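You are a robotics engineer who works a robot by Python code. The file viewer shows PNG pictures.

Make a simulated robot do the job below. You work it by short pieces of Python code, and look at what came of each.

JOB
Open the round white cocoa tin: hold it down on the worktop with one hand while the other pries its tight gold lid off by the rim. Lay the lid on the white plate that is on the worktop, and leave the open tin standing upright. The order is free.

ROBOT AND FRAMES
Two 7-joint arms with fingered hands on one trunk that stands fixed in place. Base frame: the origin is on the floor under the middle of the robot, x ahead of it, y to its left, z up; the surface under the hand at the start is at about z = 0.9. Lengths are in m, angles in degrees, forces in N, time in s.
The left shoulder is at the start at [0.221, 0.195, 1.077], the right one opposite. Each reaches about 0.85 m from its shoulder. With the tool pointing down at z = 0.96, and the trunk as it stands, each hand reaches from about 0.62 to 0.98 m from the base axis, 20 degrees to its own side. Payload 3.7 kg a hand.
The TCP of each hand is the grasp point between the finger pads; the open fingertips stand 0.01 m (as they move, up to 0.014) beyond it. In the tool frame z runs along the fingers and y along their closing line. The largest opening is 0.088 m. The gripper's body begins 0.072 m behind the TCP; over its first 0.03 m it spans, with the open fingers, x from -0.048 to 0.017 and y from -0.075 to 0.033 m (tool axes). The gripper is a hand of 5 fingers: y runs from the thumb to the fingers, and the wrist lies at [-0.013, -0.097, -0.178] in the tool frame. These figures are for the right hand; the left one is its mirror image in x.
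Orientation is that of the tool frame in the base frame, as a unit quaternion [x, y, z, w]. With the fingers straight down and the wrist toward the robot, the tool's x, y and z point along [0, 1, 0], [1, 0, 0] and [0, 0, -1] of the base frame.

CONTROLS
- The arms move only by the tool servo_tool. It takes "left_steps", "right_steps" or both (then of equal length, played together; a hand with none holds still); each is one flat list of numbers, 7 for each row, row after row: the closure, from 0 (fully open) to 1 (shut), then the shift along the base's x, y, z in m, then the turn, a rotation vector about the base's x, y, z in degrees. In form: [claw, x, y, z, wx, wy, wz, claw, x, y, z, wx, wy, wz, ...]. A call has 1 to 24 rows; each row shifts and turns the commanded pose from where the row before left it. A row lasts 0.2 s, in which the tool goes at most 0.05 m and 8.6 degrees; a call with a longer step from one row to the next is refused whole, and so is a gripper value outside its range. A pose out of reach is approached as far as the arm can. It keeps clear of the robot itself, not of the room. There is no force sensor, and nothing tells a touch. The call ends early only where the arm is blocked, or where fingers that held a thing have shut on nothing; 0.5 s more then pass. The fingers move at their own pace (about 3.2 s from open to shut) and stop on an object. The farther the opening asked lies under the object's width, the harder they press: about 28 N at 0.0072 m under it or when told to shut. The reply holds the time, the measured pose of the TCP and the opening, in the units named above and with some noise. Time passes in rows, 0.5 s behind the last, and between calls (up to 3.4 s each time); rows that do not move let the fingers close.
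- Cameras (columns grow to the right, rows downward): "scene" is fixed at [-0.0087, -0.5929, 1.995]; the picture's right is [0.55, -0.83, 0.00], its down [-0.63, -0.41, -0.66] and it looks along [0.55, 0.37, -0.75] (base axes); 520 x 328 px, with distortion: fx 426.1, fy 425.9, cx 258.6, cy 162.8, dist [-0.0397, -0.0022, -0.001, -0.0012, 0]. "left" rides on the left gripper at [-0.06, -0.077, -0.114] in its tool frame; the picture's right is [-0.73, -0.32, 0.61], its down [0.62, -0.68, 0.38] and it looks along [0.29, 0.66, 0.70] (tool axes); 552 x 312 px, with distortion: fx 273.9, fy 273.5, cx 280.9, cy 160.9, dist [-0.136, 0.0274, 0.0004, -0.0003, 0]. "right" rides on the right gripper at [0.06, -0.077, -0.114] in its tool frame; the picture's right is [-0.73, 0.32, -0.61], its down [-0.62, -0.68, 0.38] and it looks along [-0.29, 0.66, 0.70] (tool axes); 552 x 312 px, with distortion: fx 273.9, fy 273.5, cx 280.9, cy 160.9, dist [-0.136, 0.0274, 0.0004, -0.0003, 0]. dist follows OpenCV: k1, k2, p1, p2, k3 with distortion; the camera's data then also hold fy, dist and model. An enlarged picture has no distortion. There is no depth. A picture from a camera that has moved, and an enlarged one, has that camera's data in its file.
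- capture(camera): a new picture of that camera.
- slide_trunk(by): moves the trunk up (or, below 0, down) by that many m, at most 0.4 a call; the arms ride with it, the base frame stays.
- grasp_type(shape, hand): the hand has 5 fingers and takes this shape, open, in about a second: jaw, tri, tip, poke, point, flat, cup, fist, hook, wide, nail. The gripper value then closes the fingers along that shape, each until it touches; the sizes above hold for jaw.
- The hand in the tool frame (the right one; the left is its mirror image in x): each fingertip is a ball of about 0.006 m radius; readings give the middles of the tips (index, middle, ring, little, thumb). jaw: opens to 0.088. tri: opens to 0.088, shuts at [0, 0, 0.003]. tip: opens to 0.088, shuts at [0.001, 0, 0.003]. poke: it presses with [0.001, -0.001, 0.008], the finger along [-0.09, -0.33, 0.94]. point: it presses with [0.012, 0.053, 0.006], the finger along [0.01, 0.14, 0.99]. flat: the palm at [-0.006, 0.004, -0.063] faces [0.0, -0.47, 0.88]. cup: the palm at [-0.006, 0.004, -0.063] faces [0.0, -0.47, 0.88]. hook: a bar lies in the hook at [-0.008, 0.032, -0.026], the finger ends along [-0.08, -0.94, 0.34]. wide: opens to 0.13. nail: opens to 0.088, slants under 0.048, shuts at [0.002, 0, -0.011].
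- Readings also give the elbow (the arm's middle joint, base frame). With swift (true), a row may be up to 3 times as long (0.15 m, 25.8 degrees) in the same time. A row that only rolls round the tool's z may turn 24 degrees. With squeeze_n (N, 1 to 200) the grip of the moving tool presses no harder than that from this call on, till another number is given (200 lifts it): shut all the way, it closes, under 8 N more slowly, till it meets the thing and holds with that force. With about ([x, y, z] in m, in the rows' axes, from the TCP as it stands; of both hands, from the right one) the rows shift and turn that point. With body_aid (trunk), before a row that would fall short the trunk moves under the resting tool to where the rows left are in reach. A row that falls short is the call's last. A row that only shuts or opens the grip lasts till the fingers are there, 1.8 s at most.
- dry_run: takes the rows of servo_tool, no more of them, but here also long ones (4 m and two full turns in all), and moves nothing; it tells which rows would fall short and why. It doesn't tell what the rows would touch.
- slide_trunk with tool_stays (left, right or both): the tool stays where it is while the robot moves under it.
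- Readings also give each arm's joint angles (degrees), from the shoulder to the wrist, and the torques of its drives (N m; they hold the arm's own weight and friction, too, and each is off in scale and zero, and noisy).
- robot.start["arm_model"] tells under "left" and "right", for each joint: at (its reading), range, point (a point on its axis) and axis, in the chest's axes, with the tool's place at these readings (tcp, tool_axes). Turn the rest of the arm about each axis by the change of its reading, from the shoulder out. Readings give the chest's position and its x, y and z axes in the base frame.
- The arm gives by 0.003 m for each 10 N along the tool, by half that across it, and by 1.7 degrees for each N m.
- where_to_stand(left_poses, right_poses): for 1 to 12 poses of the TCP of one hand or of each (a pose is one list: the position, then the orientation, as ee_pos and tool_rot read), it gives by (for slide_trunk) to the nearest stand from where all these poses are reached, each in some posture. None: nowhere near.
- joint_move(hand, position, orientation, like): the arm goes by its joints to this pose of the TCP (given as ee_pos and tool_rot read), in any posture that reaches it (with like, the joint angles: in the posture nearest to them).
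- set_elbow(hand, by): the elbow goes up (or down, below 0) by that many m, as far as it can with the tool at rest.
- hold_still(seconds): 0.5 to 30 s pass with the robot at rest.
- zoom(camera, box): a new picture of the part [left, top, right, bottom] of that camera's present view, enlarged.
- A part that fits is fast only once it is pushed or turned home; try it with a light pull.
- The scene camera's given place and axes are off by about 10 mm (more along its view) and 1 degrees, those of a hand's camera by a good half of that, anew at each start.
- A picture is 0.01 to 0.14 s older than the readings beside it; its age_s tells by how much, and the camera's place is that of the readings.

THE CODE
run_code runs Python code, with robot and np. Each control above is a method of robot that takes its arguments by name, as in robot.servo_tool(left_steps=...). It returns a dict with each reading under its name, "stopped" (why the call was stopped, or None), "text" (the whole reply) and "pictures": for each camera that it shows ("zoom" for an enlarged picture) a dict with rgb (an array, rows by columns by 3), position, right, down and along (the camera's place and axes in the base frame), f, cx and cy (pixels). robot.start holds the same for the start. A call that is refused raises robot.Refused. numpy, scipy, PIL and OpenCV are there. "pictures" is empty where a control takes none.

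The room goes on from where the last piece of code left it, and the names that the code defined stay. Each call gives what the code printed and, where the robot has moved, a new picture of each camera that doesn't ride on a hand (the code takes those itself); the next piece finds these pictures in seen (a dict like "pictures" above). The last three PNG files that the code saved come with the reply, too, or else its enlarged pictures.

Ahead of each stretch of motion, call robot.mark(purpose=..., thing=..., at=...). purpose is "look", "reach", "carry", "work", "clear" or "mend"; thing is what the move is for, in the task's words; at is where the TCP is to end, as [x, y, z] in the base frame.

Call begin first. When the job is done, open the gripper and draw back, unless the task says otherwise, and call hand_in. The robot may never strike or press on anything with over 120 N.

Request:
begin()

```text
The code runs in /workdir/runs/start0.
t: 0.0
left_ee_pos: [0.5906, 0.0963, 1.2388]
left_tool_rot: [0.707, 0.707, 0.0, 0.001]
left_width: 0.0878
left_shape: jaw
left_fingertips: [[-0.0047, 0.048, 0.0023], [0.0096, 0.0499, 0.0027], [0.0227, 0.0502, 0.0001], [0.0365, 0.048, -0.0157], [0.0006, -0.0505, 0.0008]]
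left_joint angles: [155.2, 33.3, -61.5, 103.4, 89.5, -115.2, 68.5]
left_joint torques: [18.34, -2.52, 5.62, -1.62, -0.53, 0.11, 0.34]
left_elbow: [0.4705, 0.3546, 1.2341]
right_ee_pos: [0.4746, -0.3633, 1.1484]
right_tool_rot: [0.707, 0.707, 0.0, 0.0]
right_width: 0.0873
right_shape: jaw
right_fingertips: [[0.0047, 0.0489, 0.0028], [-0.0091, 0.0497, 0.0037], [-0.0223, 0.0494, -0.0004], [-0.0366, 0.0478, -0.0161], [-0.0002, -0.0497, 0.001]]
right_joint angles: [84.7, 121.2, -10.9, 125.8, 117.0, -75.1, 25.8]
right_joint torques: [0.18, 8.68, 5.58, -2.81, -0.2, 0.43, 0.08]
right_elbow: [0.1118, -0.4793, 1.2068]
trunk travel left (down, up): [-0.105, 0.311]
chest position: [0.2041, -0.001, 1.089]
chest axes: [[0.814, -0.0002, -0.5809], [0.0002, 1.0, 0.0], [0.5809, -0.0001, 0.814]]
at 0 s; pictures: scene
```

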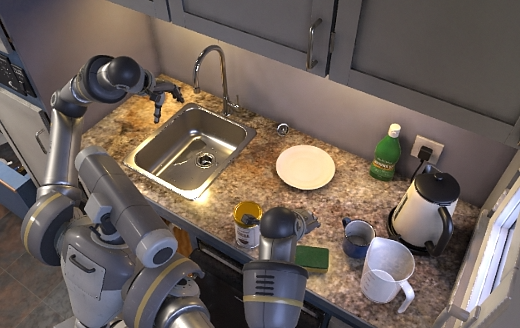

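```python
from PIL import Image
print(robot.start.keys())
for k,v in robot.start.items():
    if k not in('pictures','text'): print(k,v)
def save(p,name,s=1):
    im=Image.fromarray(p['rgb'])
    if s!=1: im=im.resize((int(im.width*s),int(im.height*s)),Image.LANCZOS)
    im.save(name)
z=robot.zoom(camera='scene',box=[205,180,305,260]); Z0=z['pictures']['zoom']; save(Z0,'z.png')
print({k:v for k,v in Z0.items() if k!='rgb'},Z0['rgb'].shape)
L0=robot.capture(camera='left')['pictures']['left']; save(L0,'l.png',2)
R0=robot.capture(camera='right')['pictures']['right']; save(R0,'r.png',2)
print({k:v for k,v in R0.items() if k!='rgb'})
```

```text
dict_keys(['stopped', 'text', 't', 'left_ee_pos', 'left_tool_rot', 'left_width', 'left_shape', 'left_fingertips', 'left_joint angles', 'left_joint torques', 'left_elbow', 'right_ee_pos', 'right_tool_rot', 'right_width', 'right_shape', 'right_fingertips', 'right_joint angles', 'right_joint torques', 'right_elbow', 'trunk travel left (down, up)', 'chest position', 'chest axes', 'pictures', 'arm_model'])
stopped None
t 0.0
left_ee_pos [0.5906, 0.0963, 1.2388]
left_tool_rot [0.707, 0.707, 0.0, 0.001]
left_width 0.0878
left_shape jaw
left_fingertips [[-0.0047, 0.048, 0.0023], [0.0096, 0.0499, 0.0027], [0.0227, 0.0502, 0.0001], [0.0365, 0.048, -0.0157], [0.0006, -0.0505, 0.0008]]
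left_joint angles [155.2, 33.3, -61.5, 103.4, 89.5, -115.2, 68.5]
left_joint torques [18.34, -2.52, 5.62, -1.62, -0.53, 0.11, 0.34]
left_elbow [0.4705, 0.3546, 1.2341]
right_ee_pos [0.4746, -0.3633, 1.1484]
right_tool_rot [0.707, 0.707, 0.0, 0.0]
right_width 0.0873
right_shape jaw
right_fingertips [[0.0047, 0.0489, 0.0028], [-0.0091, 0.0497, 0.0037], [-0.0223, 0.0494, -0.0004], [-0.0366, 0.0478, -0.0161], [-0.0002, -0.0497, 0.001]]
right_joint angles [84.7, 121.2, -10.9, 125.8, 117.0, -75.1, 25.8]
right_joint torques [0.18, 8.68, 5.58, -2.81, -0.2, 0.43, 0.08]
right_elbow [0.1118, -0.4793, 1.2068]
trunk travel left (down, up) [-0.105, 0.311]
chest position [0.2041, -0.001, 1.089]
chest axes [[0.814, -0.0002, -0.5809], [0.0002, 1.0, 0.0], [0.5809, -0.0001, 0.814]]
arm_model {'left': {'at': [155.19, 33.3, -61.51, 103.42, 89.52, -115.17, 68.5], 'range': [[-66.0, 170.0], [-23.0, 147.0], [-147.0, 147.0], [2.0, 144.0], [-164.0, 164.0], [-115.0, 115.0], [-172.0, 172.0]], 'point': [[0.02, 0.125, 0.0], [0.02, 0.195, 0.0], [0.055, 0.2498, 0.0757], [0.1298, 0.3557, 0.2716], [0.1084, 0.2838, 0.3419], [0.0446, 0.1079, 0.4348], [0.097, 0.1079, 0.4182]], 'axis': [[0.0, -1.0, 0.0], [-0.9077, 0.0, 0.4197], [-0.3508, -0.549, -0.7587], [0.9077, -0.3987, -0.1312], [0.3055, 0.842, -0.4446], [-0.2801, -0.3668, -0.8871], [-0.9536, 0.0, 0.3011]], 'slides': [False, False, False, False, False, False, False], 'tcp': [0.2267, 0.0953, 0.3462], 'tool_axes': [[-0.0001, 1.0, -0.0003], [0.8143, 0.0003, 0.5804], [0.5804, -0.0002, -0.8143]]}, 'right': {'at': [84.67, 121.2, -10.9, 125.84, 117.03, -75.15, 25.84], 'range': [[-66.0, 170.0], [-23.0, 147.0], [-147.0, 147.0], [2.0, 144.0], [-164.0, 164.0], [-115.0, 115.0], [-172.0, 172.0]], 'point': [[0.02, -0.125, 0.0], [0.02, -0.195, 0.0], [-0.0315, -0.2804, 0.0048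], [-0.1441, -0.4826, 0.0449], [-0.1024, -0.4637, 0.1369], [0.0034, -0.3757, 0.2941], [0.0558, -0.3757, 0.2775]], 'axis': [[0.0, -1.0, 0.0], [-0.0928, 0.0, -0.9957], [-0.5158, -0.8554, 0.0481], [-0.8187, 0.5087, 0.2662], [0.5064, 0.4214, 0.7523], [0.1311, -0.9, 0.4158], [0.9536, -0.0002, -0.3011]], 'slides': [False, False, False, False, False, False, False], 'tcp': [0.1855, -0.3631, 0.2055], 'tool_axes': [[0.0001, 1.0, -0.0002], [0.8143, 0.0, 0.5804], [0.5804, -0.0002, -0.8143]]}}
{'position': array([-0.0087, -0.5929,  1.995 ]), 'right': array([ 0.5529, -0.8332,  0.    ]), 'down': array([-0.6252, -0.4149, -0.661 ]), 'along': array([ 0.5507,  0.3655, -0.7504]), 'f': 1736.0, 'cx': 274.3, 'cy': -70.3, 'age_s': 0.067} (327, 520, 3)
{'position': array([ 0.3966, -0.3035,  1.2623]), 'right': array([ 0.3228, -0.7254,  0.608 ]), 'down': array([-0.6803, -0.6244, -0.3838]), 'along': array([ 0.658 , -0.2897, -0.695 ]), 'f': 273.9, 'cx': 280.9, 'cy': 160.9, 'fy': 273.5, 'dist': array([-0.136 ,  0.0274,  0.0004, -0.0003,  0.    ]), 'model': 'radial', 'age_s': 0.036}
at 0 s; pictures: z.png, l.png, r.png
```

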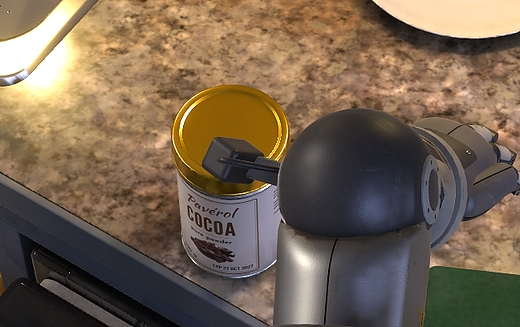

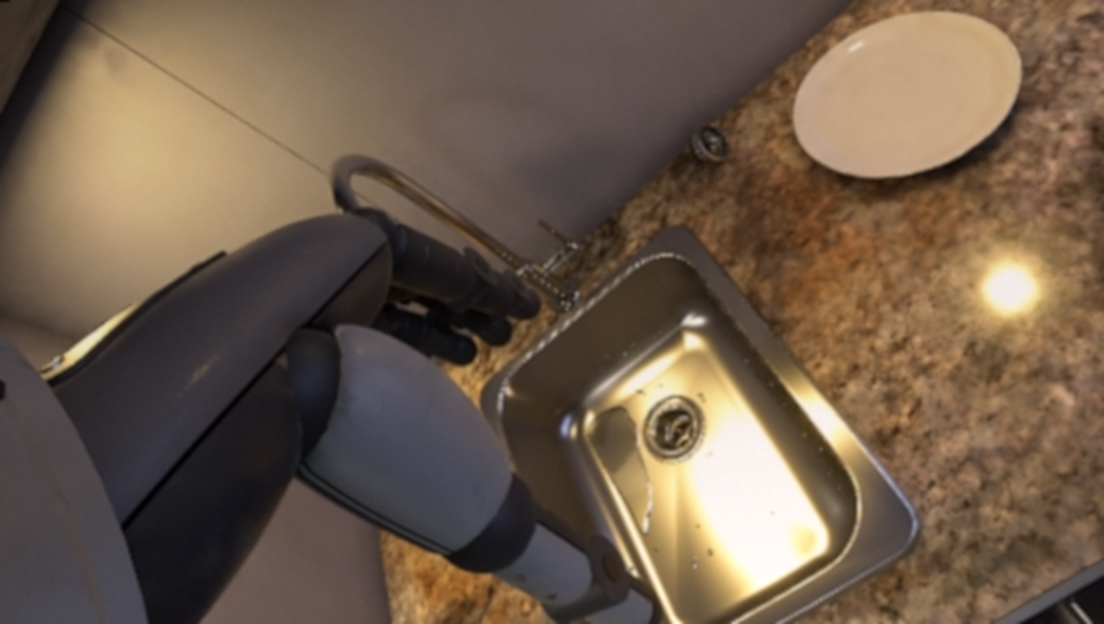

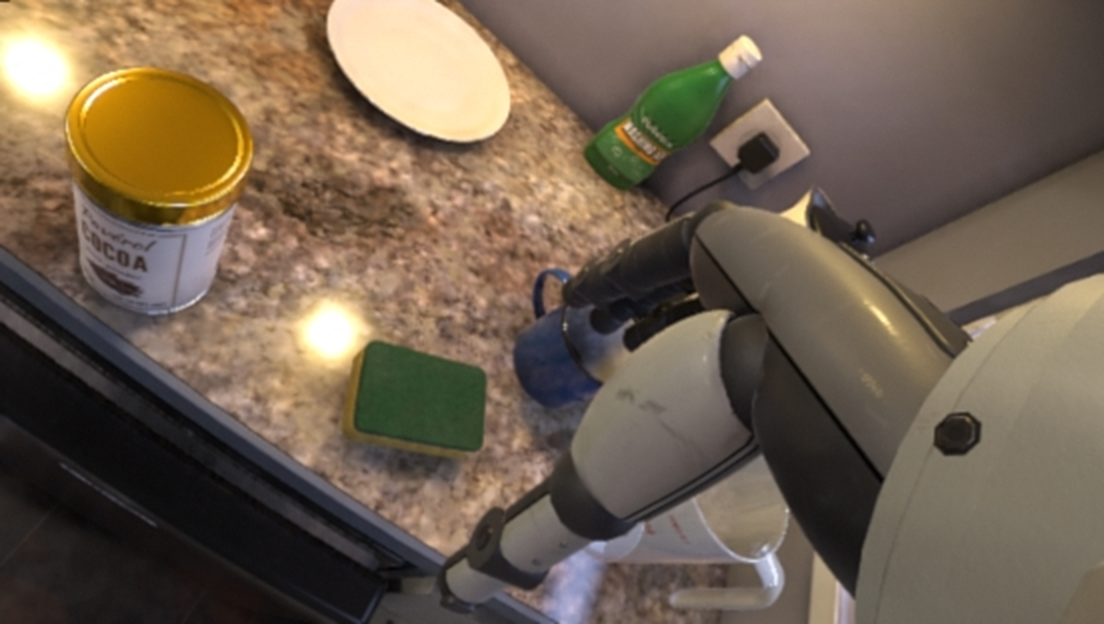

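```python
z=robot.zoom(camera='right',box=[10,20,150,170]); ZR=z['pictures']['zoom']; save(ZR,'zr.png',3)
print({k:v for k,v in ZR.items() if k!='rgb'},ZR['rgb'].shape)
z=robot.zoom(camera='scene',box=[220,195,280,255]); ZS=z['pictures']['zoom']; save(ZS,'zs.png',3)
print({k:v for k,v in ZS.items() if k!='rgb'},ZS['rgb'].shape)
z=robot.zoom(camera='scene',box=[180,110,440,320]); ZW=z['pictures']['zoom']; save(ZW,'zw.png',3)
print({k:v for k,v in ZW.items() if k!='rgb'},ZW['rgb'].shape)
```

```text
{'position': array([ 0.3966, -0.3035,  1.2623]), 'right': array([ 0.3228, -0.7254,  0.608 ]), 'down': array([-0.6803, -0.6244, -0.3838]), 'along': array([ 0.658 , -0.2897, -0.695 ]), 'f': 486.0, 'cx': 598.7, 'cy': 296.1, 'age_s': 0.036} (315, 552, 3)
{'position': array([-0.0087, -0.5929,  1.995 ]), 'right': array([ 0.5529, -0.8332,  0.    ]), 'down': array([-0.6252, -0.4149, -0.661 ]), 'along': array([ 0.5507,  0.3655, -0.7504]), 'f': 2313.8, 'cx': 306.4, 'cy': -175.0, 'age_s': 0.067} (327, 520, 3)
{'position': array([-0.0087, -0.5929,  1.995 ]), 'right': array([ 0.5529, -0.8332,  0.    ]), 'down': array([-0.6252, -0.4149, -0.661 ]), 'along': array([ 0.5507,  0.3655, -0.7504]), 'f': 655.0, 'cx': 179.0, 'cy': 81.7, 'age_s': 0.067} (327, 520, 3)
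at 0 s; pictures: zr.png, zs.png, zw.png
```

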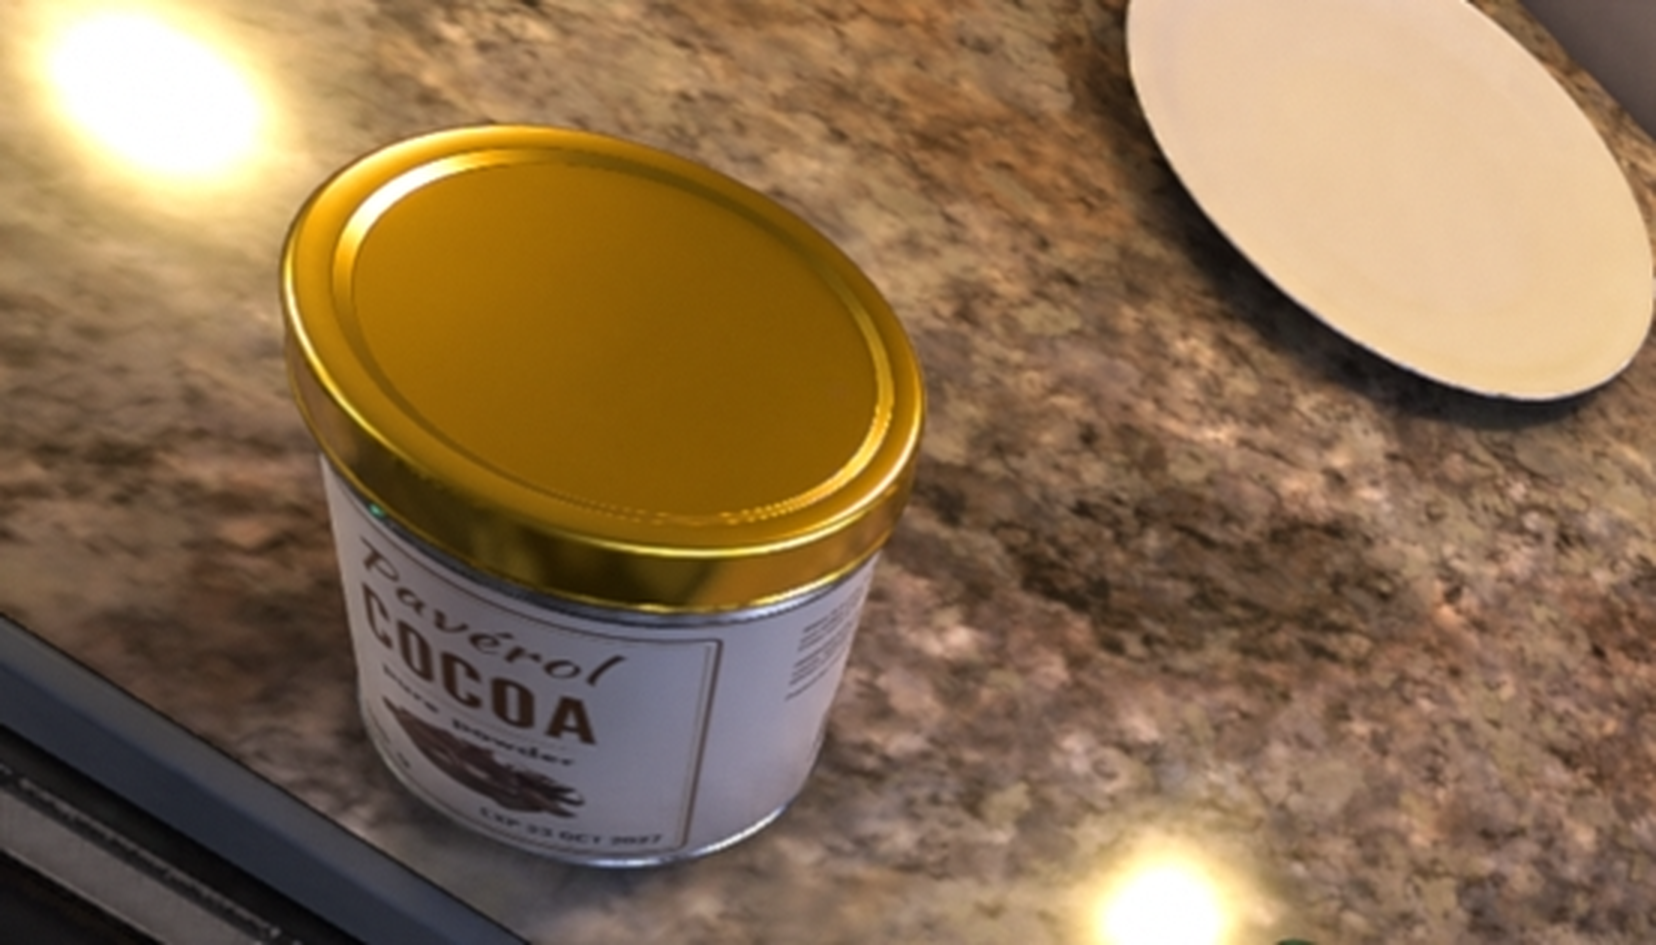

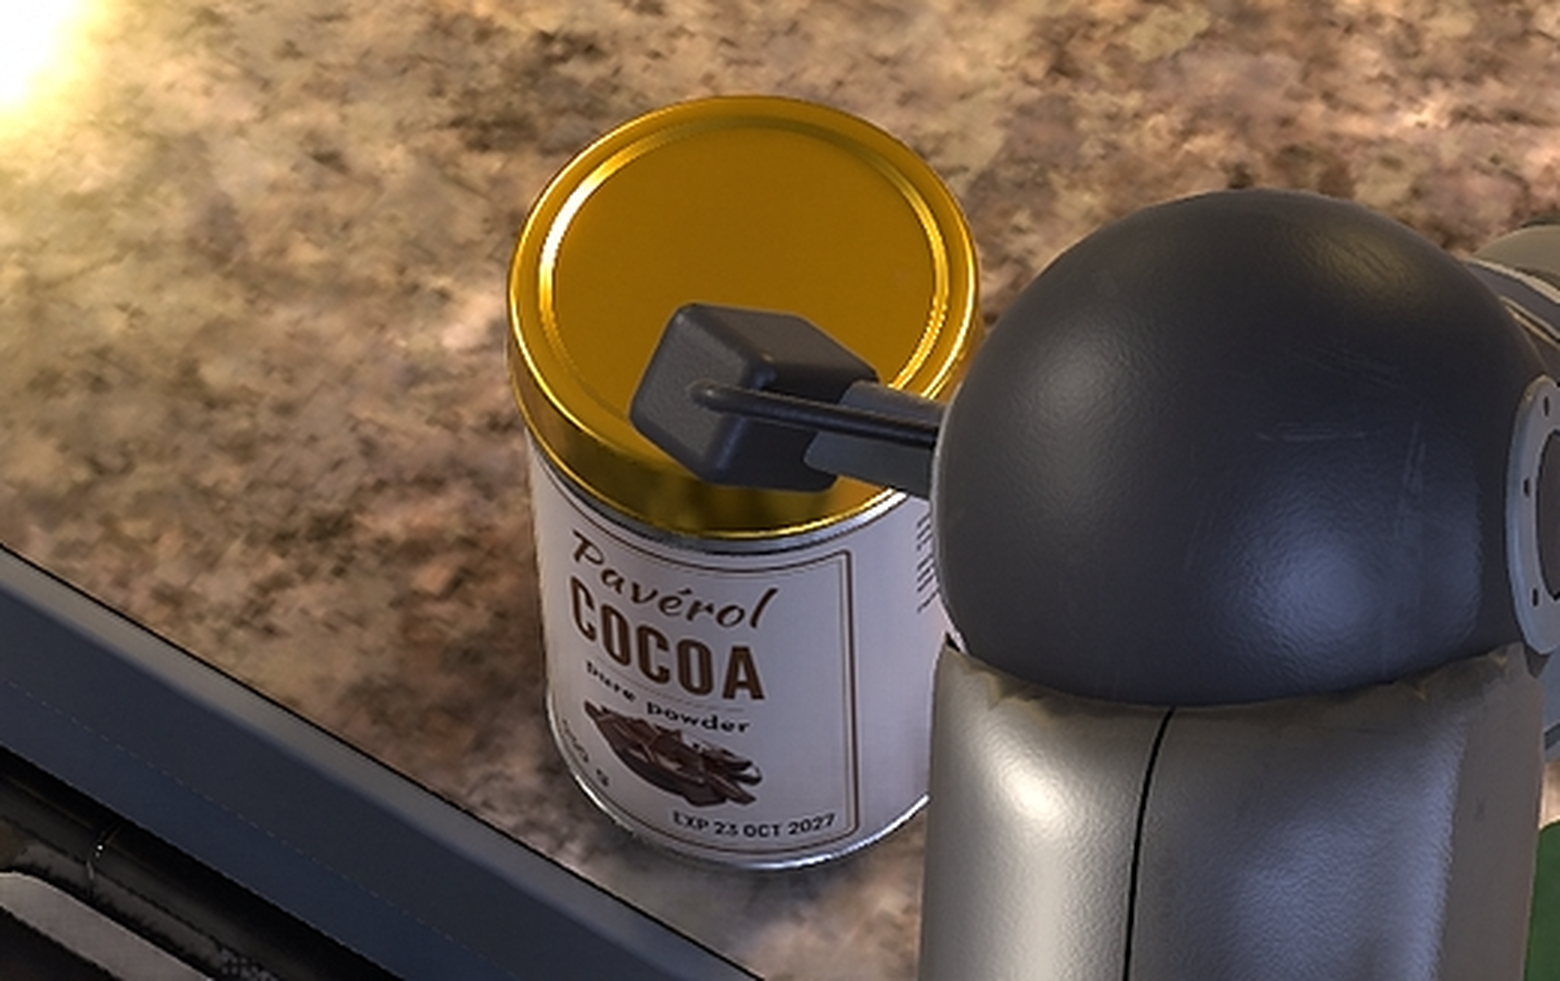

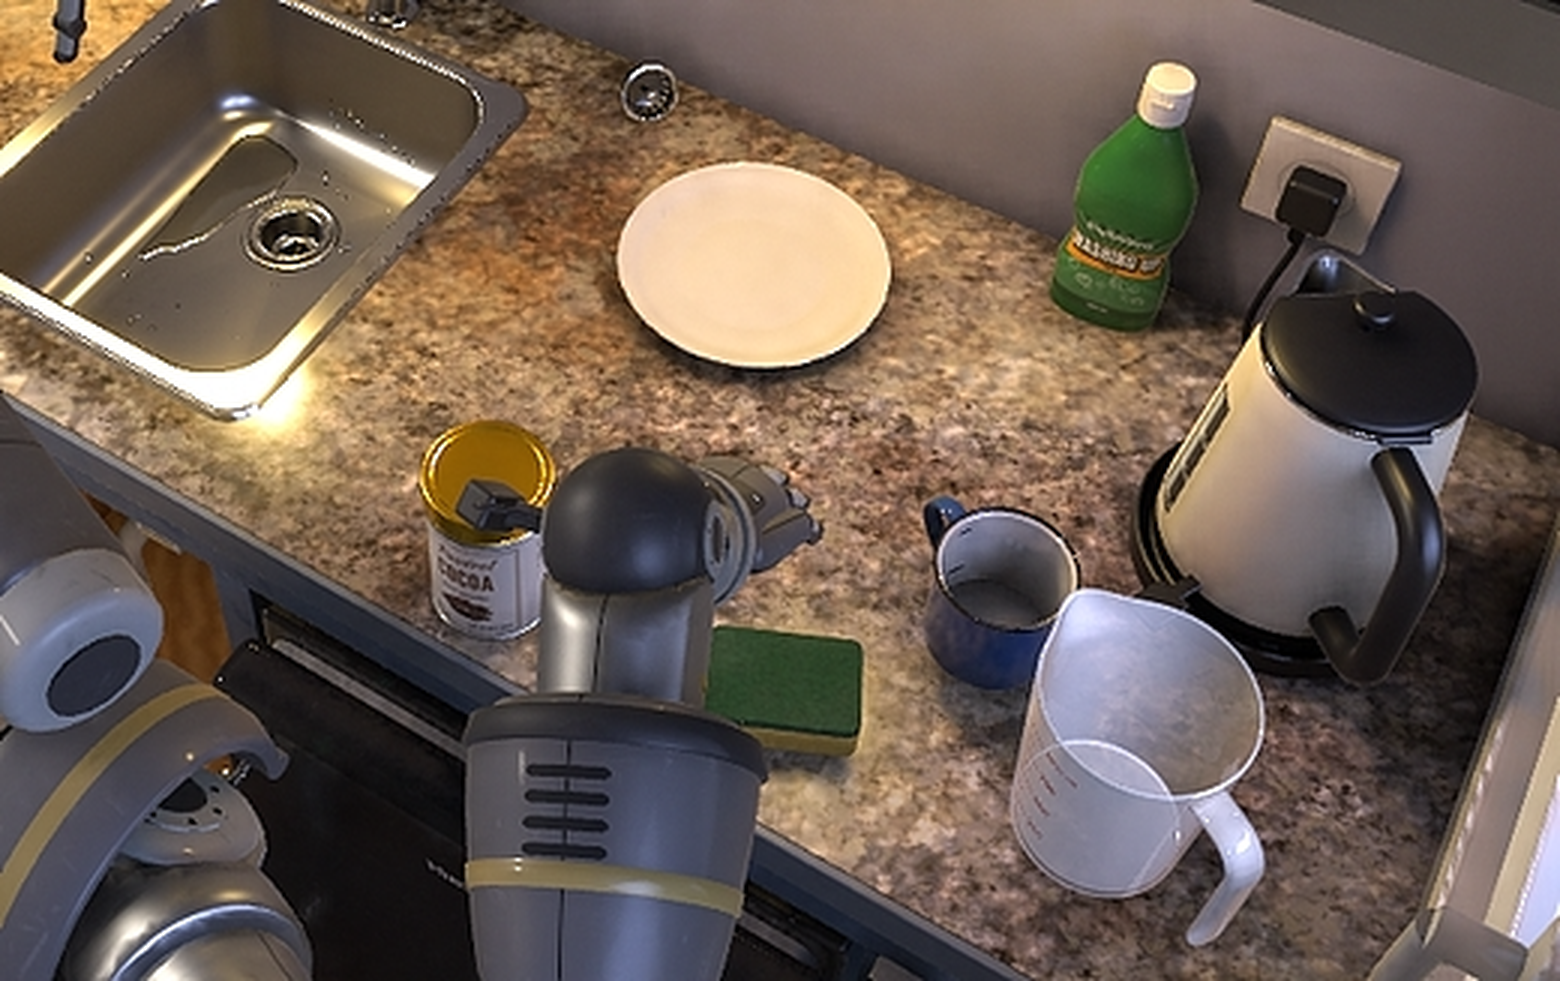

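```python
import cv2
from scipy.optimize import least_squares
from scipy.spatial.transform import Rotation as Rot
def ray(p,u,v):
    if 'dist' in p:
        K=np.array([[p['f'],0,p['cx']],[0,p.get('fy',p['f']),p['cy']],[0,0,1]])
        x,y=cv2.undistortPoints(np.array([[[u,v]]],float),K,np.array(p['dist'],float))[0,0]
    else: x,y=(u-p['cx'])/p['f'],(v-p['cy'])/p['f']
    d=x*np.array(p['right'])+y*np.array(p['down'])+np.array(p['along'])
    return np.array(p['position']),d/np.linalg.norm(d)
def onz(p,u,v,z):
    o,d=ray(p,u,v); return o+d*(z-o[2])/d[2]
def proj(p,X):
    X=np.atleast_2d(X)-np.array(p['position'])
    c=np.c_[X@p['right'],X@p['down'],X@p['along']]
    if 'dist' in p:
        K=np.array([[p['f'],0,p['cx']],[0,p.get('fy',p['f']),p['cy']],[0,0,1]])
        return cv2.projectPoints(c,np.zeros(3),np.zeros(3),K,np.array(p['dist'],float))[0][:,0]
    return np.c_[c[:,0]/c[:,2]*p['f']+p['cx'],c[:,1]/c[:,2]*p['f']+p['cy']]
def un(pts,s): return [((u+.5)/s-.5,(v+.5)/s-.5) for u,v in pts]
def circ(p,pts,z):
    P=np.array([onz(p,u,v,z) for u,v in pts])[:,:2]
    f=lambda a:np.linalg.norm(P-a[:2],axis=1)-a[2]
    r=least_squares(f,[*P.mean(0),.04]); return r.x.round(4),np.std(r.fun).round(5)
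rt=un([(284,275),(303,207),(350,162),(430,132),(520,124),(620,137),(720,174),(820,242),(888,317),(922,400),(290,290),(330,385),(400,455),(500,515),(600,545),(700,553),(800,540),(880,490),(918,420)],3)
rs=un([(325,455),(400,525),(500,580),(600,605),(700,613),(800,595),(880,545)],3)
rb=un([(365,730),(400,790),(480,840),(560,862),(630,868),(700,858),(780,820),(820,760)],3)
st=un([(511,290),(530,215),(590,143),(660,108),(745,96),(830,110),(900,150),(955,215),(978,290),(960,355),(930,400),(530,365),(570,420),(620,457)],3)
ss=un([(530,440),(580,495),(650,528),(740,540),(820,528),(890,497)],3)
sb=un([(550,740),(580,800),(650,850),(760,872),(850,858),(925,815)],3)
for z in (.98,1.0,1.01,1.02,1.03,1.04):
    print(z,circ(ZR,rt,z),circ(ZS,st,z))
for z in (.98,.99,1.0,1.01,1.02):
    print('sk',z,circ(ZR,rs,z),circ(ZS,ss,z))
for z in (.88,.89,.9,.91,.92):
    print('b',z,circ(ZR,rb,z),circ(ZS,sb,z))
pl=un([(617,262),(640,205),(690,172),(755,161),(820,175),(870,215),(891,270),(870,325),(820,358),(760,368),(690,352),(640,315)],3)
plr=un([(1127,40),(1150,140),(1220,245),(1320,330),(1430,382),(1530,400),(1610,380),(1652,310),(1630,190),(1560,85),(1480,8)],3)
pll=un([(794,115),(815,65),(870,25),(940,11),(1000,28),(1022,72),(1000,120),(940,165),(875,178),(815,160)],2)
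for z in (.9,.91,.92,.93): print('pl',z,circ(ZW,pl,z),circ(ZR,plr,z),circ(L0,pll,z))
print('edge',onz(ZS,0,545/3,.9),onz(ZS,765/3,980/3,.9),onz(ZR,0,612/3,.9),onz(ZR,530/3,942/3,.9))
print('sponge',[onz(R0,u/2,v/2,.93).round(3) for u,v in[(370,342),(487,372),(482,452),(352,430)]])
print('sink',[onz(ZW,u/3,v/3,.9).round(3) for u,v in[(240,420),(528,100)]])
print('mug',onz(ZW,1008/3,570/3,.99),'jug',onz(ZW,1095/3,820/3,.9),'wall',onz(ZW,900/3,175/3,.9))
```

```text
0.98 (array([ 0.5766, -0.1601,  0.0463]), np.float64(0.00067)) (array([ 0.5601, -0.1776,  0.0411]), np.float64(0.00039))
1.0 (array([ 0.5638, -0.1703,  0.043 ]), np.float64(0.00062)) (array([ 0.5489, -0.1858,  0.0403]), np.float64(0.00038))
1.01 (array([ 0.5574, -0.1754,  0.0414]), np.float64(0.0006)) (array([ 0.5433, -0.1899,  0.0399]), np.float64(0.00038))
1.02 (array([ 0.5511, -0.1804,  0.0398]), np.float64(0.00057)) (array([ 0.5377, -0.194 ,  0.0395]), np.float64(0.00038))
1.03 (array([ 0.5447, -0.1855,  0.0381]), np.float64(0.00055)) (array([ 0.5321, -0.1981,  0.0391]), np.float64(0.00037))
1.04 (array([ 0.5383, -0.1906,  0.0365]), np.float64(0.00053)) (array([ 0.5265, -0.2022,  0.0386]), np.float64(0.00037))
sk 0.98 (array([ 0.5652, -0.1695,  0.0447]), np.float64(0.00016)) (array([ 0.5512, -0.1834,  0.0426]), np.float64(0.00021))
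sk 0.99 (array([ 0.5592, -0.1742,  0.0432]), np.float64(0.00015)) (array([ 0.5457, -0.1874,  0.0422]), np.float64(0.00021))
sk 1.0 (array([ 0.5533, -0.179 ,  0.0416]), np.float64(0.00015)) (array([ 0.5402, -0.1915,  0.0417]), np.float64(0.00021))
sk 1.01 (array([ 0.5473, -0.1837,  0.04  ]), np.float64(0.00014)) (array([ 0.5347, -0.1955,  0.0413]), np.float64(0.0002))
sk 1.02 (array([ 0.5413, -0.1885,  0.0384]), np.float64(0.00013)) (array([ 0.5292, -0.1995,  0.0409]), np.float64(0.0002))
b 0.88 (array([ 0.5586, -0.1758,  0.0418]), np.float64(0.00031)) (array([ 0.5464, -0.1896,  0.0421]), np.float64(0.00036))
b 0.89 (array([ 0.5543, -0.1792,  0.0407]), np.float64(0.00031)) (array([ 0.5414, -0.1932,  0.0417]), np.float64(0.00035))
b 0.9 (array([ 0.5501, -0.1825,  0.0396]), np.float64(0.0003)) (array([ 0.5364, -0.1968,  0.0414]), np.float64(0.00035))
b 0.91 (array([ 0.5459, -0.1858,  0.0385]), np.float64(0.00029)) (array([ 0.5314, -0.2005,  0.041 ]), np.float64(0.00035))
b 0.92 (array([ 0.5416, -0.1892,  0.0374]), np.float64(0.00028)) (array([ 0.5264, -0.2041,  0.0406]), np.float64(0.00034))
pl 0.9 (array([ 0.8721, -0.2001,  0.1007]), np.float64(0.00103)) (array([ 0.8989, -0.1865,  0.1076]), np.float64(0.00233)) (array([ 0.8854, -0.2018,  0.1039]), np.float64(0.00074))
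pl 0.91 (array([ 0.8641, -0.2037,  0.0998]), np.float64(0.00103)) (array([ 0.885 , -0.1897,  0.1046]), np.float64(0.00227)) (array([ 0.8772, -0.1965,  0.1016]), np.float64(0.00072))
pl 0.92 (array([ 0.8561, -0.2073,  0.0988]), np.float64(0.00102)) (array([ 0.8712, -0.1929,  0.1016]), np.float64(0.00221)) (array([ 0.869 , -0.1913,  0.0993]), np.float64(0.00071))
pl 0.93 (array([ 0.848 , -0.2109,  0.0979]), np.float64(0.00101)) (array([ 0.8573, -0.1962,  0.0987]), np.float64(0.00214)) (array([ 0.8607, -0.1861,  0.097 ]), np.float64(0.00069))
edge [ 0.48093975 -0.06372969  0.9       ] [ 0.48489929 -0.23261996  0.9       ] [ 0.49944791 -0.11267633  0.9       ] [ 0.49987112 -0.21059722  0.9       ]
sponge [array([ 0.582, -0.323,  0.93 ]), array([ 0.622, -0.405,  0.93 ]), array([ 0.566, -0.43 ,  0.93 ]), array([ 0.526, -0.347,  0.93 ])]
sink [array([0.548, 0.022, 0.9  ]), array([0.919, 0.031, 0.9  ])]
mug [ 0.66916328 -0.47928802  0.99      ] jug [ 0.6001727  -0.58418751  0.9       ] wall [ 1.00844537 -0.25184114  0.9       ]
at 0 s; pictures: none, as the robot has not moved
```

```python
from scipy.spatial.transform import Slerp
from scipy.interpolate import CubicSpline
RD=Rot.from_matrix(np.array([[0,1,0],[1,0,0],[0,0,-1]]).T)
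def Rz(a): return Rot.from_euler('z',a,degrees=True)
def Rx(a): return Rot.from_euler('x',a,degrees=True)
def Ry(a): return Rot.from_euler('y',a,degrees=True)
def rows_from(P,Rs,g):
    out=[]
    for i in range(1,len(P)):
        gi=g[i-1] if hasattr(g,'__len__') else g
        out+= [float(gi),*map(float,P[i]-P[i-1]),*map(float,(Rs[i]*Rs[i-1].inv()).as_rotvec(degrees=True))]
    return out
def ease(n,k=0.25):
    t=(np.arange(n)+.5)/n; v=np.minimum(1,np.minimum(t,1-t)/k+0.1); s=np.r_[0,np.cumsum(v)]; return s/s[-1]
def bez(pts,s):
    from math import comb
    pts=np.array(pts,float); n=len(pts)-1
    return sum(comb(n,i)*((1-s)**(n-i)*s**i)[:,None]*pts[i] for i in range(n+1))
def path(pts,R0_,R1_,n,g,k=0.2):
    s=ease(n,k); P=bez(pts,s); Rs=Slerp([0,1],Rot.concatenate([R0_,R1_]))(np.clip(s,0,1))
    r=rows_from(P,Rs,g); a=np.array(r).reshape(-1,7)
    print('max step',np.linalg.norm(a[:,1:4],axis=1).max().round(4),np.linalg.norm(a[:,4:],axis=1).max().round(2))
    return r
S=robot.start
pL=np.array(S['left_ee_pos']);qL=Rot.from_quat(S['left_tool_rot']);pR=np.array(S['right_ee_pos']);qR=Rot.from_quat(S['right_tool_rot'])
C=np.array([.548,-.184])
for yaw in (-15,0,15,30):
  for tilt in (12,):
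    RL=Rz(yaw)*Rx(-90+tilt)*RD
    zt=RL.apply([0,0,1]); G=np.r_[C,.962]+zt*.008
    pre=G-zt*.09
    r=path([pL,pre+[0,.05,.08],pre],qL,RL,14,0)+[0,*map(float,(G-pre)/2),0,0,0]*2
    print(yaw,tilt,'wrist',(G+RL.apply([.013,-.097,-.178])).round(3),robot.dry_run(left_steps=r)['text'])
for yaw in (-20,0,20,45,70):
    RR=Rz(yaw)*RD
    r=path([pR,np.r_[C,1.12],np.r_[C,1.08]],qR,RR,14,0)+[0,0,0,-.034,0,0,0]*2
    d=robot.dry_run(right_steps=r)
    print(yaw,d['text'])
print(d)
```

```text
max step 0.0369 6.7
-15 12 wrist [0.498 0.004 0.985] every row is in reach
left fingertips at the last pose, as now bent (base frame): [[0.592, -0.208, 0.965], [0.593, -0.207, 0.951], [0.595, -0.201, 0.938], [0.598, -0.183, 0.929], [0.497, -0.18, 0.96]]
max step 0.0371 6.6
0 12 wrist [ 0.451 -0.015  0.985] every row is in reach
left fingertips at the last pose, as now bent (base frame): [[0.596, -0.196, 0.965], [0.597, -0.194, 0.951], [0.597, -0.188, 0.938], [0.595, -0.17, 0.928], [0.497, -0.194, 0.96]]
max step 0.038 6.7
15 12 wrist [ 0.411 -0.046  0.985] left hand would fall short: row 8, 9, 10, 11, 12, 13, 14 (row 8: joint 4 at its end (1 is at the shoulder); short by 0.007 m and 2.0 degrees; another posture of the arm reaches the last pose; with body_aid the robot looks for a place from which the rows are in reach)
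left fingertips at the last pose, as now bent (base frame): [[0.598, -0.183, 0.965], [0.598, -0.181, 0.951], [0.596, -0.175, 0.938], [0.59, -0.158, 0.929], [0.501, -0.206, 0.96]]
max step 0.0395 6.99
30 12 wrist [ 0.38  -0.086  0.985] left hand would fall short: row 6, 7, 8, 9, 10, 11, 12, 13, 14 (row 6: the arm would meet the robot's body; short by 0.014 m and 3.0 degrees; another posture of the arm reaches the last pose; with body_aid the robot looks for a place from which the rows are in reach)
left fingertips at the last pose, as now bent (base frame): [[0.595, -0.17, 0.965], [0.595, -0.168, 0.951], [0.592, -0.163, 0.938], [0.581, -0.148, 0.929], [0.508, -0.217, 0.96]]
max step 0.0291 1.69
-20 every row is in reach
right fingertips at the last pose, as now bent (base frame): [[0.596, -0.196, 1.01], [0.592, -0.209, 1.009], [0.587, -0.222, 1.012], [0.581, -0.234, 1.028], [0.501, -0.167, 1.011]]
max step 0.0291 0.0
0 every row is in reach
right fingertips at the last pose, as now bent (base frame): [[0.597, -0.179, 1.01], [0.598, -0.193, 1.009], [0.598, -0.207, 1.012], [0.596, -0.22, 1.028], [0.498, -0.184, 1.011]]
max step 0.0291 1.69
20 every row is in reach
right fingertips at the last pose, as now bent (base frame): [[0.592, -0.162, 1.01], [0.598, -0.175, 1.009], [0.603, -0.188, 1.012], [0.605, -0.201, 1.028], [0.501, -0.201, 1.011]]
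max step 0.0291 3.81
45 every row is in reach
right fingertips at the last pose, as now bent (base frame): [[0.579, -0.146, 1.01], [0.59, -0.155, 1.009], [0.6, -0.165, 1.012], [0.607, -0.175, 1.028], [0.513, -0.219, 1.011]]
max step 0.0291 5.93
70 every row is in reach
right fingertips at the last pose, as now bent (base frame): [[0.56, -0.136, 1.01], [0.573, -0.14, 1.009], [0.587, -0.145, 1.012], [0.598, -0.151, 1.028], [0.531, -0.231, 1.011]]
{'stopped': None, 'text': 'every row is in reach\nright fingertips at the last pose, as now bent (base frame): [[0.56, -0.136, 1.01], [0.573, -0.14, 1.009], [0.587, -0.145, 1.012], [0.598, -0.151, 1.028], [0.531, -0.231, 1.011]]', 'every row is in reach': '', 'right fingertips at the last pose, as now bent (base frame)': [[0.56, -0.136, 1.01], [0.573, -0.14, 1.009], [0.587, -0.145, 1.012], [0.598, -0.151, 1.028], [0.531, -0.231, 1.011]], 'pictures': {}}
at 0 s; pictures: scene
```

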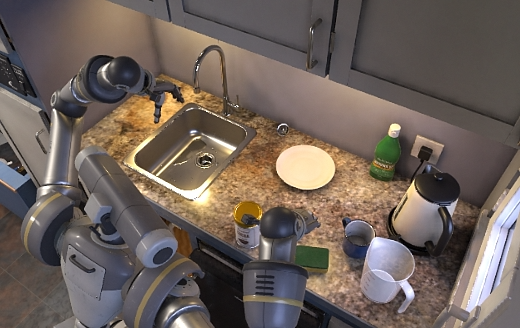

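```python
AM=robot.start['arm_model']
def fk(side,q,S):
    m=AM[side]; pts=[np.array(p) for p in m['point']]; ax=[np.array(a) for a in m['axis']]
    tcp=np.array(m['tcp']); T=np.array(m['tool_axes']).T
    for i in range(7):
        R=Rot.from_rotvec(ax[i]/np.linalg.norm(ax[i])*np.radians(q[i]-m['at'][i])).as_matrix(); o=pts[i]
        for j in range(i+1,7): pts[j]=o+R@(pts[j]-o); ax[j]=R@ax[j]
        tcp=o+R@(tcp-o); T=R@T
    A=np.array(S['chest axes']).T; c=np.array(S['chest position'])
    return np.array([c+A@p for p in pts]),np.array([A@a for a in ax]),c+A@tcp,A@T
def jac(side,q,S):
    p,a,t,T=fk(side,q,S); return np.r_[np.cross(a,t-p).T,a.T]
def track(side,q,P,Rs,S):
    q=np.array(q,float); rg=np.array(AM[side]['range'])
    for p,R in zip(P,Rs):
        q0=q.copy()
        def f(x):
            _,_,t,T=fk(side,x,S); return np.r_[(t-p)*1000,(Rot.from_matrix(T)*R.inv()).as_rotvec()*300,(x-q0)*.05]
        r=least_squares(f,np.clip(q,rg[:,0]+.01,rg[:,1]-.01),bounds=(rg[:,0],rg[:,1])); q=r.x
        pp=fk(side,q,S)[0]
        print(p.round(3),q.round(0),'elb',pp[3].round(3),'wr',pp[5].round(3),np.abs(r.fun[:6]).max().round(1))
    return q
for yaw,tilt in((-12,14),):
    RL=Rz(yaw)*Rx(-90+tilt)*RD
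    zt=RL.apply([0,0,1]); G=np.r_[C,.964]+zt*.008; pre=G-zt*.09
    s=ease(14,.2); P=list(bez([pL,pre+[0,.05,.08],pre],s))+[G]; Rs=list(Slerp([0,1],Rot.concatenate([qL,RL]))(np.clip(s,0,1)))+[RL]
    track('left',S['left_joint angles'],P,Rs,S)
for yaw in (0,20):
    RR=Rz(yaw)*RD
    track('right',S['right_joint angles'],[np.r_[C,1.1],np.r_[C,1.01],np.array([.7,-.19,1.06]),np.array([.865,-.195,.92])],[RR]*4,S)
```

```text
[0.591 0.096 1.239] [ 155.   34.  -62.  104.   89. -115.   68.] elb [0.467 0.357 1.234] wr [0.493 0.109 1.416] 0.0
[0.589 0.089 1.231] [ 154.   34.  -61.  105.   90. -114.   70.] elb [0.47  0.358 1.228] wr [0.493 0.108 1.408] 0.0
[0.587 0.073 1.212] [ 151.   34.  -60.  109.   90. -110.   75.] elb [0.475 0.36  1.215] wr [0.492 0.106 1.389] 0.0
[0.583 0.05  1.185] [ 146.   35.  -59.  114.   90. -104.   82.] elb [0.483 0.364 1.194] wr [0.491 0.103 1.358] 0.0
[0.579 0.027 1.158] [141.  36. -58. 119.  88. -98.  87.] elb [0.49  0.368 1.171] wr [0.49  0.101 1.325] 0.0
[0.576 0.007 1.133] [136.  37. -58. 123.  84. -92.  92.] elb [0.495 0.372 1.146] wr [0.49  0.1   1.292] 0.0
[ 0.573 -0.013  1.11 ] [131.  37. -58. 127.  80. -86.  97.] elb [0.498 0.374 1.119] wr [0.491 0.099 1.258] 0.0
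[ 0.571 -0.031  1.088] [125.  38. -58. 131.  74. -80. 101.] elb [0.5   0.377 1.091] wr [0.492 0.098 1.223] 0.0
[ 0.569 -0.047  1.067] [119.  38. -59. 133.  68. -73. 104.] elb [0.499 0.378 1.061] wr [0.493 0.097 1.188] 0.0
[ 0.567 -0.062  1.047] [112.  38. -60. 135.  61. -67. 107.] elb [0.495 0.379 1.029] wr [0.495 0.096 1.153] 0.0
[ 0.566 -0.075  1.029] [105.  38. -60. 136.  54. -61. 108.] elb [0.487 0.378 0.996] wr [0.498 0.094 1.117] 0.0
[ 0.565 -0.087  1.012] [ 98.  37. -60. 136.  47. -54. 110.] elb [0.476 0.376 0.962] wr [0.5   0.092 1.081] 0.0
[ 0.565 -0.098  0.997] [ 91.  37. -60. 135.  41. -47. 110.] elb [0.462 0.372 0.93 ] wr [0.503 0.089 1.046] 0.0
[ 0.565 -0.104  0.988] [ 87.  36. -60. 133.  38. -42. 110.] elb [0.452 0.369 0.911] wr [0.505 0.087 1.024] 0.0
[ 0.565 -0.106  0.984] [ 85.  36. -60. 133.  36. -39. 110.] elb [0.447 0.368 0.903] wr [0.506 0.086 1.015] 0.0
[ 0.546 -0.192  0.962] [ 81.  19. -64. 127.  22. -47. 113.] elb [0.46  0.278 0.86 ] wr [0.488 0.    0.993] 0.0
[ 0.548 -0.184  1.1  ] [ 43. 147.  19. 134. 117. -43.  57.] elb [ 0.21  -0.369  1.363] wr [ 0.451 -0.197  1.278] 0.0
[ 0.548 -0.184  1.01 ] [ 32. 146.  17. 144.  88. -37.  84.] elb [ 0.264 -0.376  1.355] wr [ 0.451 -0.197  1.188] 0.1
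[ 0.7  -0.19  1.06] [ 12. 147.  29. 110. 105. -42.  57.] elb [ 0.358 -0.365  1.331] wr [ 0.603 -0.203  1.238] 0.1
[ 0.865 -0.195  0.92 ] [-36. 147.  61.  74.  83. -48.  47.] elb [ 0.503 -0.355  1.156] wr [ 0.768 -0.208  1.098] 0.2
[ 0.548 -0.184  1.1  ] [ 42. 137.  20. 132. 123. -42.  31.] elb [ 0.221 -0.415  1.33 ] wr [ 0.461 -0.229  1.278] 0.0
[ 0.548 -0.184  1.01 ] [ 34. 139.  12. 142.  97. -29.  52.] elb [ 0.257 -0.41   1.331] wr [ 0.461 -0.229  1.188] 0.1
[ 0.7  -0.19  1.06] [ 10. 141.  30. 108. 116. -38.  26.] elb [ 0.359 -0.395  1.308] wr [ 0.613 -0.235  1.238] 0.1
[ 0.865 -0.195  0.92 ] [-34. 147.  55.  70. 107. -39.  12.] elb [ 0.5   -0.357  1.164] wr [ 0.778 -0.24   1.098] 0.1
at 0 s; pictures: none, as the robot has not moved
```

```python
def ik_el(side,q,p,R,ez,S):
    rg=np.array(AM[side]['range']); q0=np.array(q,float)
    def f(x):
        pp,_,t,T=fk(side,x,S); return np.r_[(t-p)*1000,(Rot.from_matrix(T)*R.inv()).as_rotvec()*300,(pp[3][2]-ez)*100,(x-q0)*.005]
    r=least_squares(f,np.clip(q0,rg[:,0]+.01,rg[:,1]-.01),bounds=(rg[:,0],rg[:,1])); return r.x,np.abs(r.fun[:6]).max()
yaw,tilt=-10,14
RL=Rz(yaw)*Rx(-90+tilt)*RD
zt=RL.apply([0,0,1]); G=np.r_[C,.964]+zt*.008; pre=G-zt*.10
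for ez in (1.0,1.05,1.1,1.15):
    q,e=ik_el('left',[85,36,-60,133,36,-39,110],pre,RL,ez,S); print(ez,q.round(0),e.round(2),fk('left',q,S)[0][3].round(3))
    track('left',q,[G],[RL],S)
qpre,e=ik_el('left',[85,36,-60,133,36,-39,110],pre,RL,1.1,S)
for s in np.linspace(0,1,9):
    q=(1-s)*np.array(S['left_joint angles'])+s*qpre; pp,_,t,T=fk('left',q,S); print(t.round(3),T[:,2].round(2),pp[3].round(3),pp[5].round(3))
```

```text
1.0 [108.  43. -84. 135.  16. -32. 144.] 0.0 [0.471 0.401 1.   ]
[ 0.547 -0.192  0.962] [102.  24. -85. 128.   7. -43. 145.] elb [0.512 0.303 0.955] wr [ 0.482 -0.002  0.993] 0.0
1.05 [120.  43. -97. 135.   3. -31. 163.] 0.0 [0.482 0.4   1.05 ]
[ 0.547 -0.192  0.962] [115.  24. -97. 128.  -1. -43. 163.] elb [0.53  0.302 1.015] wr [ 0.482 -0.002  0.993] 0.0
1.1 [ 127.   42. -104.  135.   -4.  -31.  172.] 0.38 [0.486 0.397 1.075]
[ 0.547 -0.192  0.962] [ 121.   23. -102.  128.   -5.  -43.  172.] elb [0.536 0.298 1.044] wr [ 0.482 -0.002  0.993] 0.0
1.15 [ 127.   42. -104.  135.   -3.  -31.  172.] 1.12 [0.486 0.397 1.077]
[ 0.547 -0.192  0.962] [ 121.   23. -102.  128.   -5.  -43.  172.] elb [0.536 0.298 1.044] wr [ 0.482 -0.002  0.993] 0.0
[0.59  0.094 1.239] [-0. -0. -1.] [0.468 0.355 1.235] [0.493 0.107 1.417]
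[0.643 0.072 1.211] [ 0.16 -0.15 -0.97] [0.476 0.359 1.216] [0.518 0.095 1.369]
[0.686 0.051 1.185] [ 0.32 -0.29 -0.9 ] [0.482 0.364 1.196] [0.537 0.086 1.317]
[0.714 0.027 1.159] [ 0.44 -0.43 -0.79] [0.487 0.369 1.176] [0.548 0.08  1.264]
[ 0.723 -0.     1.13 ] [ 0.47 -0.58 -0.67] [0.49  0.375 1.156] [0.553 0.077 1.21 ]
[ 0.712 -0.03   1.098] [ 0.42 -0.73 -0.54] [0.492 0.38  1.135] [0.55  0.077 1.157]
[ 0.68  -0.059  1.062] [ 0.28 -0.86 -0.43] [0.492 0.385 1.115] [0.54  0.081 1.106]
[ 0.63  -0.082  1.024] [ 0.07 -0.94 -0.34] [0.49  0.391 1.095] [0.522 0.086 1.059]
[ 0.564 -0.096  0.986] [-0.17 -0.96 -0.24] [0.486 0.397 1.075] [0.499 0.094 1.018]
at 0 s; pictures: none, as the robot has not moved
```

```python
yaw,tilt=-10,15
RL=Rz(yaw)*Rx(-90+tilt)*RD
zt=RL.apply([0,0,1]); G=np.r_[C,.966]+zt*.008; pre=G-zt*.095
qpre,e=ik_el('left',[110,43,-90,135,10,-32,150],pre,RL,1.04,S); print(qpre.round(1),e)
robot.mark(purpose='reach',thing='cocoa tin',at=G.round(4).tolist())
r=robot.grasp_type(shape='wide',hand='left'); print(r['left_fingertips'],r['left_width'])
r=robot.joint_move(hand='left',position=pre.tolist(),orientation=RL.as_quat().tolist(),like=qpre.tolist()); print(r['text'])
S1=r
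L1=robot.capture(camera='left')['pictures']['left']; save(L1,'l.png',3)
```

```text
[117.9  42.3 -93.7 134.9   8.7 -32.2 155.8] 0.00010989784517412355
[[-0.005, 0.0686, -0.0109], [0.0091, 0.0678, -0.0088], [0.0229, 0.0667, -0.0107], [0.0367, 0.0615, -0.0268], [0.0016, -0.0696, -0.0121]] 0.1273
t: 4.0
left_ee_pos: [0.5627, -0.1017, 0.988]
left_tool_rot: [0.607, 0.511, -0.465, 0.392]
left_width: 0.1301
left_shape: wide
left_fingertips: [[-0.0056, 0.0696, -0.0123], [0.0084, 0.071, -0.0108], [0.0234, 0.071, -0.0151], [0.0374, 0.0649, -0.031], [0.0004, -0.0709, -0.0127]]
left_joint angles: [113.4, 42.1, -89.1, 135.0, 12.6, -33.5, 149.7]
left_joint torques: [19.71, -0.05, 8.46, 1.31, -0.4, 0.05, 0.21]
left_elbow: [0.4816, 0.3947, 1.0212]
right_ee_pos: [0.4741, -0.3634, 1.1487]
right_tool_rot: [0.707, 0.707, -0.001, -0.001]
right_width: 0.0873
right_shape: jaw
right_fingertips: [[0.0047, 0.0489, 0.0028], [-0.0091, 0.0497, 0.0037], [-0.0223, 0.0494, -0.0004], [-0.0366, 0.0478, -0.0161], [-0.0002, -0.0497, 0.001]]
right_joint angles: [84.7, 121.2, -10.9, 125.9, 117.0, -75.1, 25.8]
right_joint torques: [0.94, 8.89, 5.61, -2.8, -0.09, 0.32, 0.09]
right_elbow: [0.1118, -0.4793, 1.2068]
trunk travel left (down, up): [-0.105, 0.311]
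chest position: [0.2046, 0.0, 1.0876]
chest axes: [[0.8134, 0.0, -0.5816], [0.0, 1.0, 0.0], [0.5816, 0.0, 0.8134]]
at 4 s; pictures: scene, l.png
```

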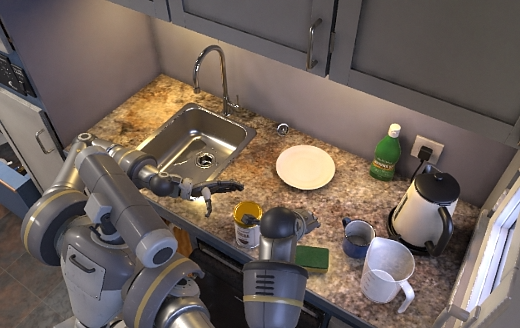

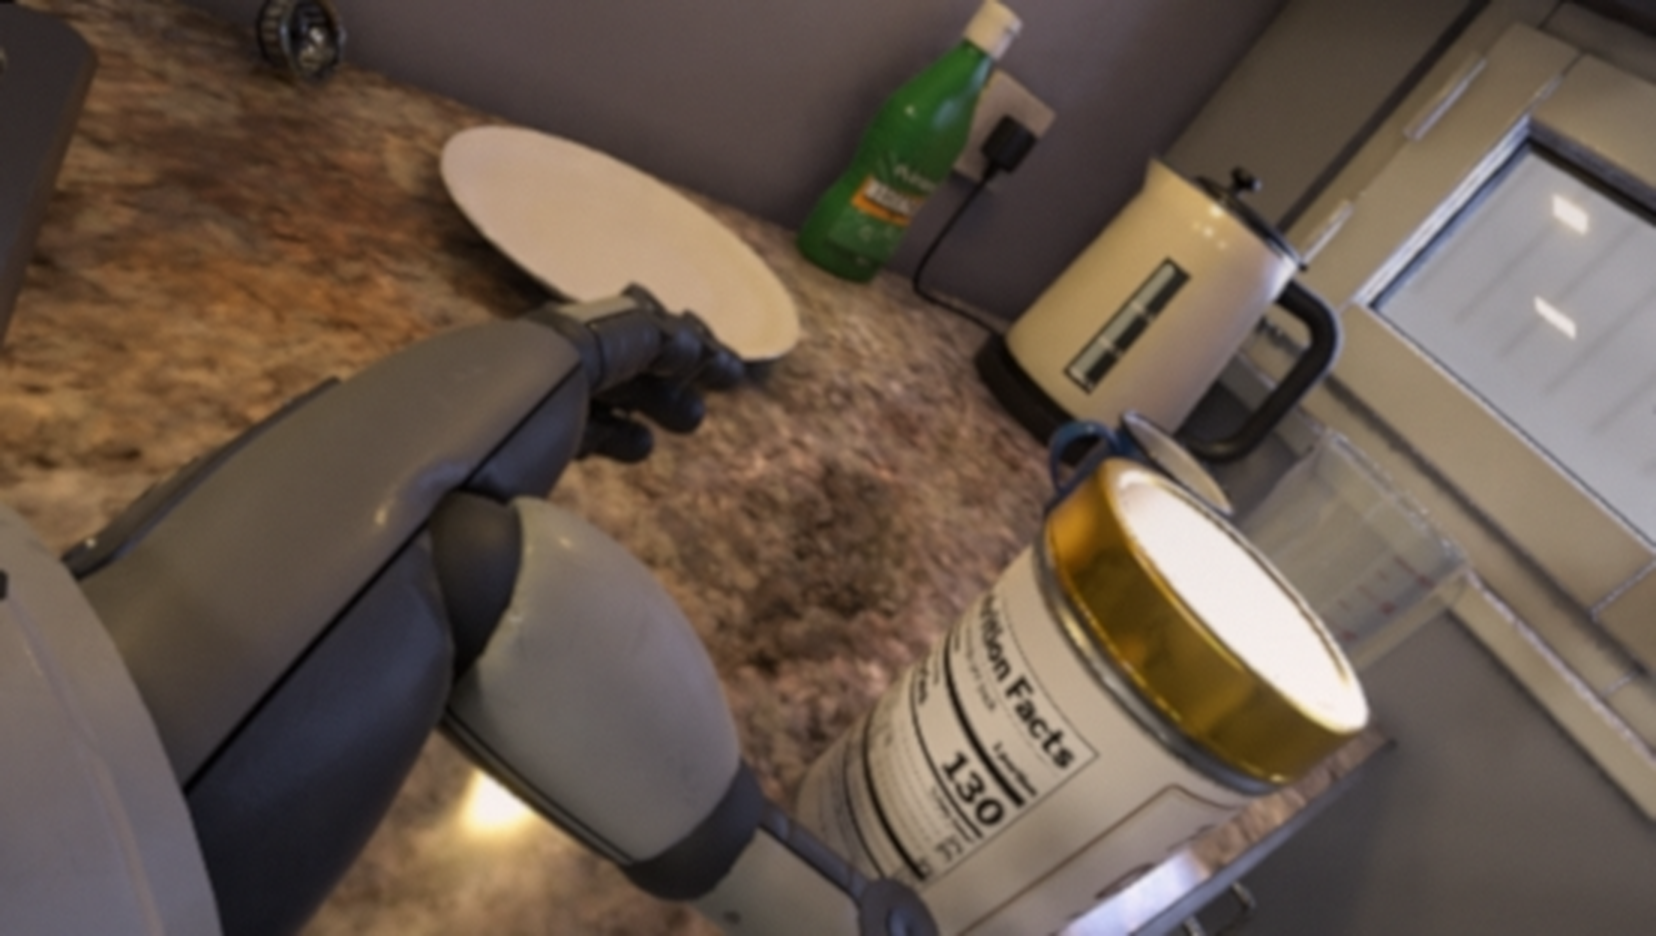

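```python
z=robot.zoom(camera='left',box=[290,140,470,300]); ZL=z['pictures']['zoom']; save(ZL,'zl.png',3)
z=robot.zoom(camera='scene',box=[170,165,290,255]); ZS1=z['pictures']['zoom']
def tipsW(S,side): return np.array(S[side+'_ee_pos'])+Rot.from_quat(S[side+'_tool_rot']).apply(S[side+'_fingertips'])
def ring(c,r,z,n=90):
    a=np.linspace(0,2*np.pi,n); return np.c_[c[0]+r*np.cos(a),c[1]+r*np.sin(a),np.full(n,z)]
def overlay(p,sets,name,s=3):
    im=np.array(Image.fromarray(p['rgb']).resize((p['rgb'].shape[1]*s,p['rgb'].shape[0]*s),Image.LANCZOS))
    for X,col in sets:
        for u,v in proj(p,X):
            if abs(u)<3000 and abs(v)<3000: cv2.circle(im,(int((u+.5)*s),int((v+.5)*s)),2,col,-1)
    Image.fromarray(im).save(name)
sets=[(ring(C,.0405,1.02),(255,0,0)),(ring(C,.0405,1.005),(0,255,0)),(ring(C,.0395,.9),(0,0,255)),(tipsW(S1,'left'),(0,255,255))]
overlay(L1,sets,'l.png'); overlay(ZS1,sets,'zs.png')
```

```text
at 4 s; pictures: zl.png, l.png, zs.png
```

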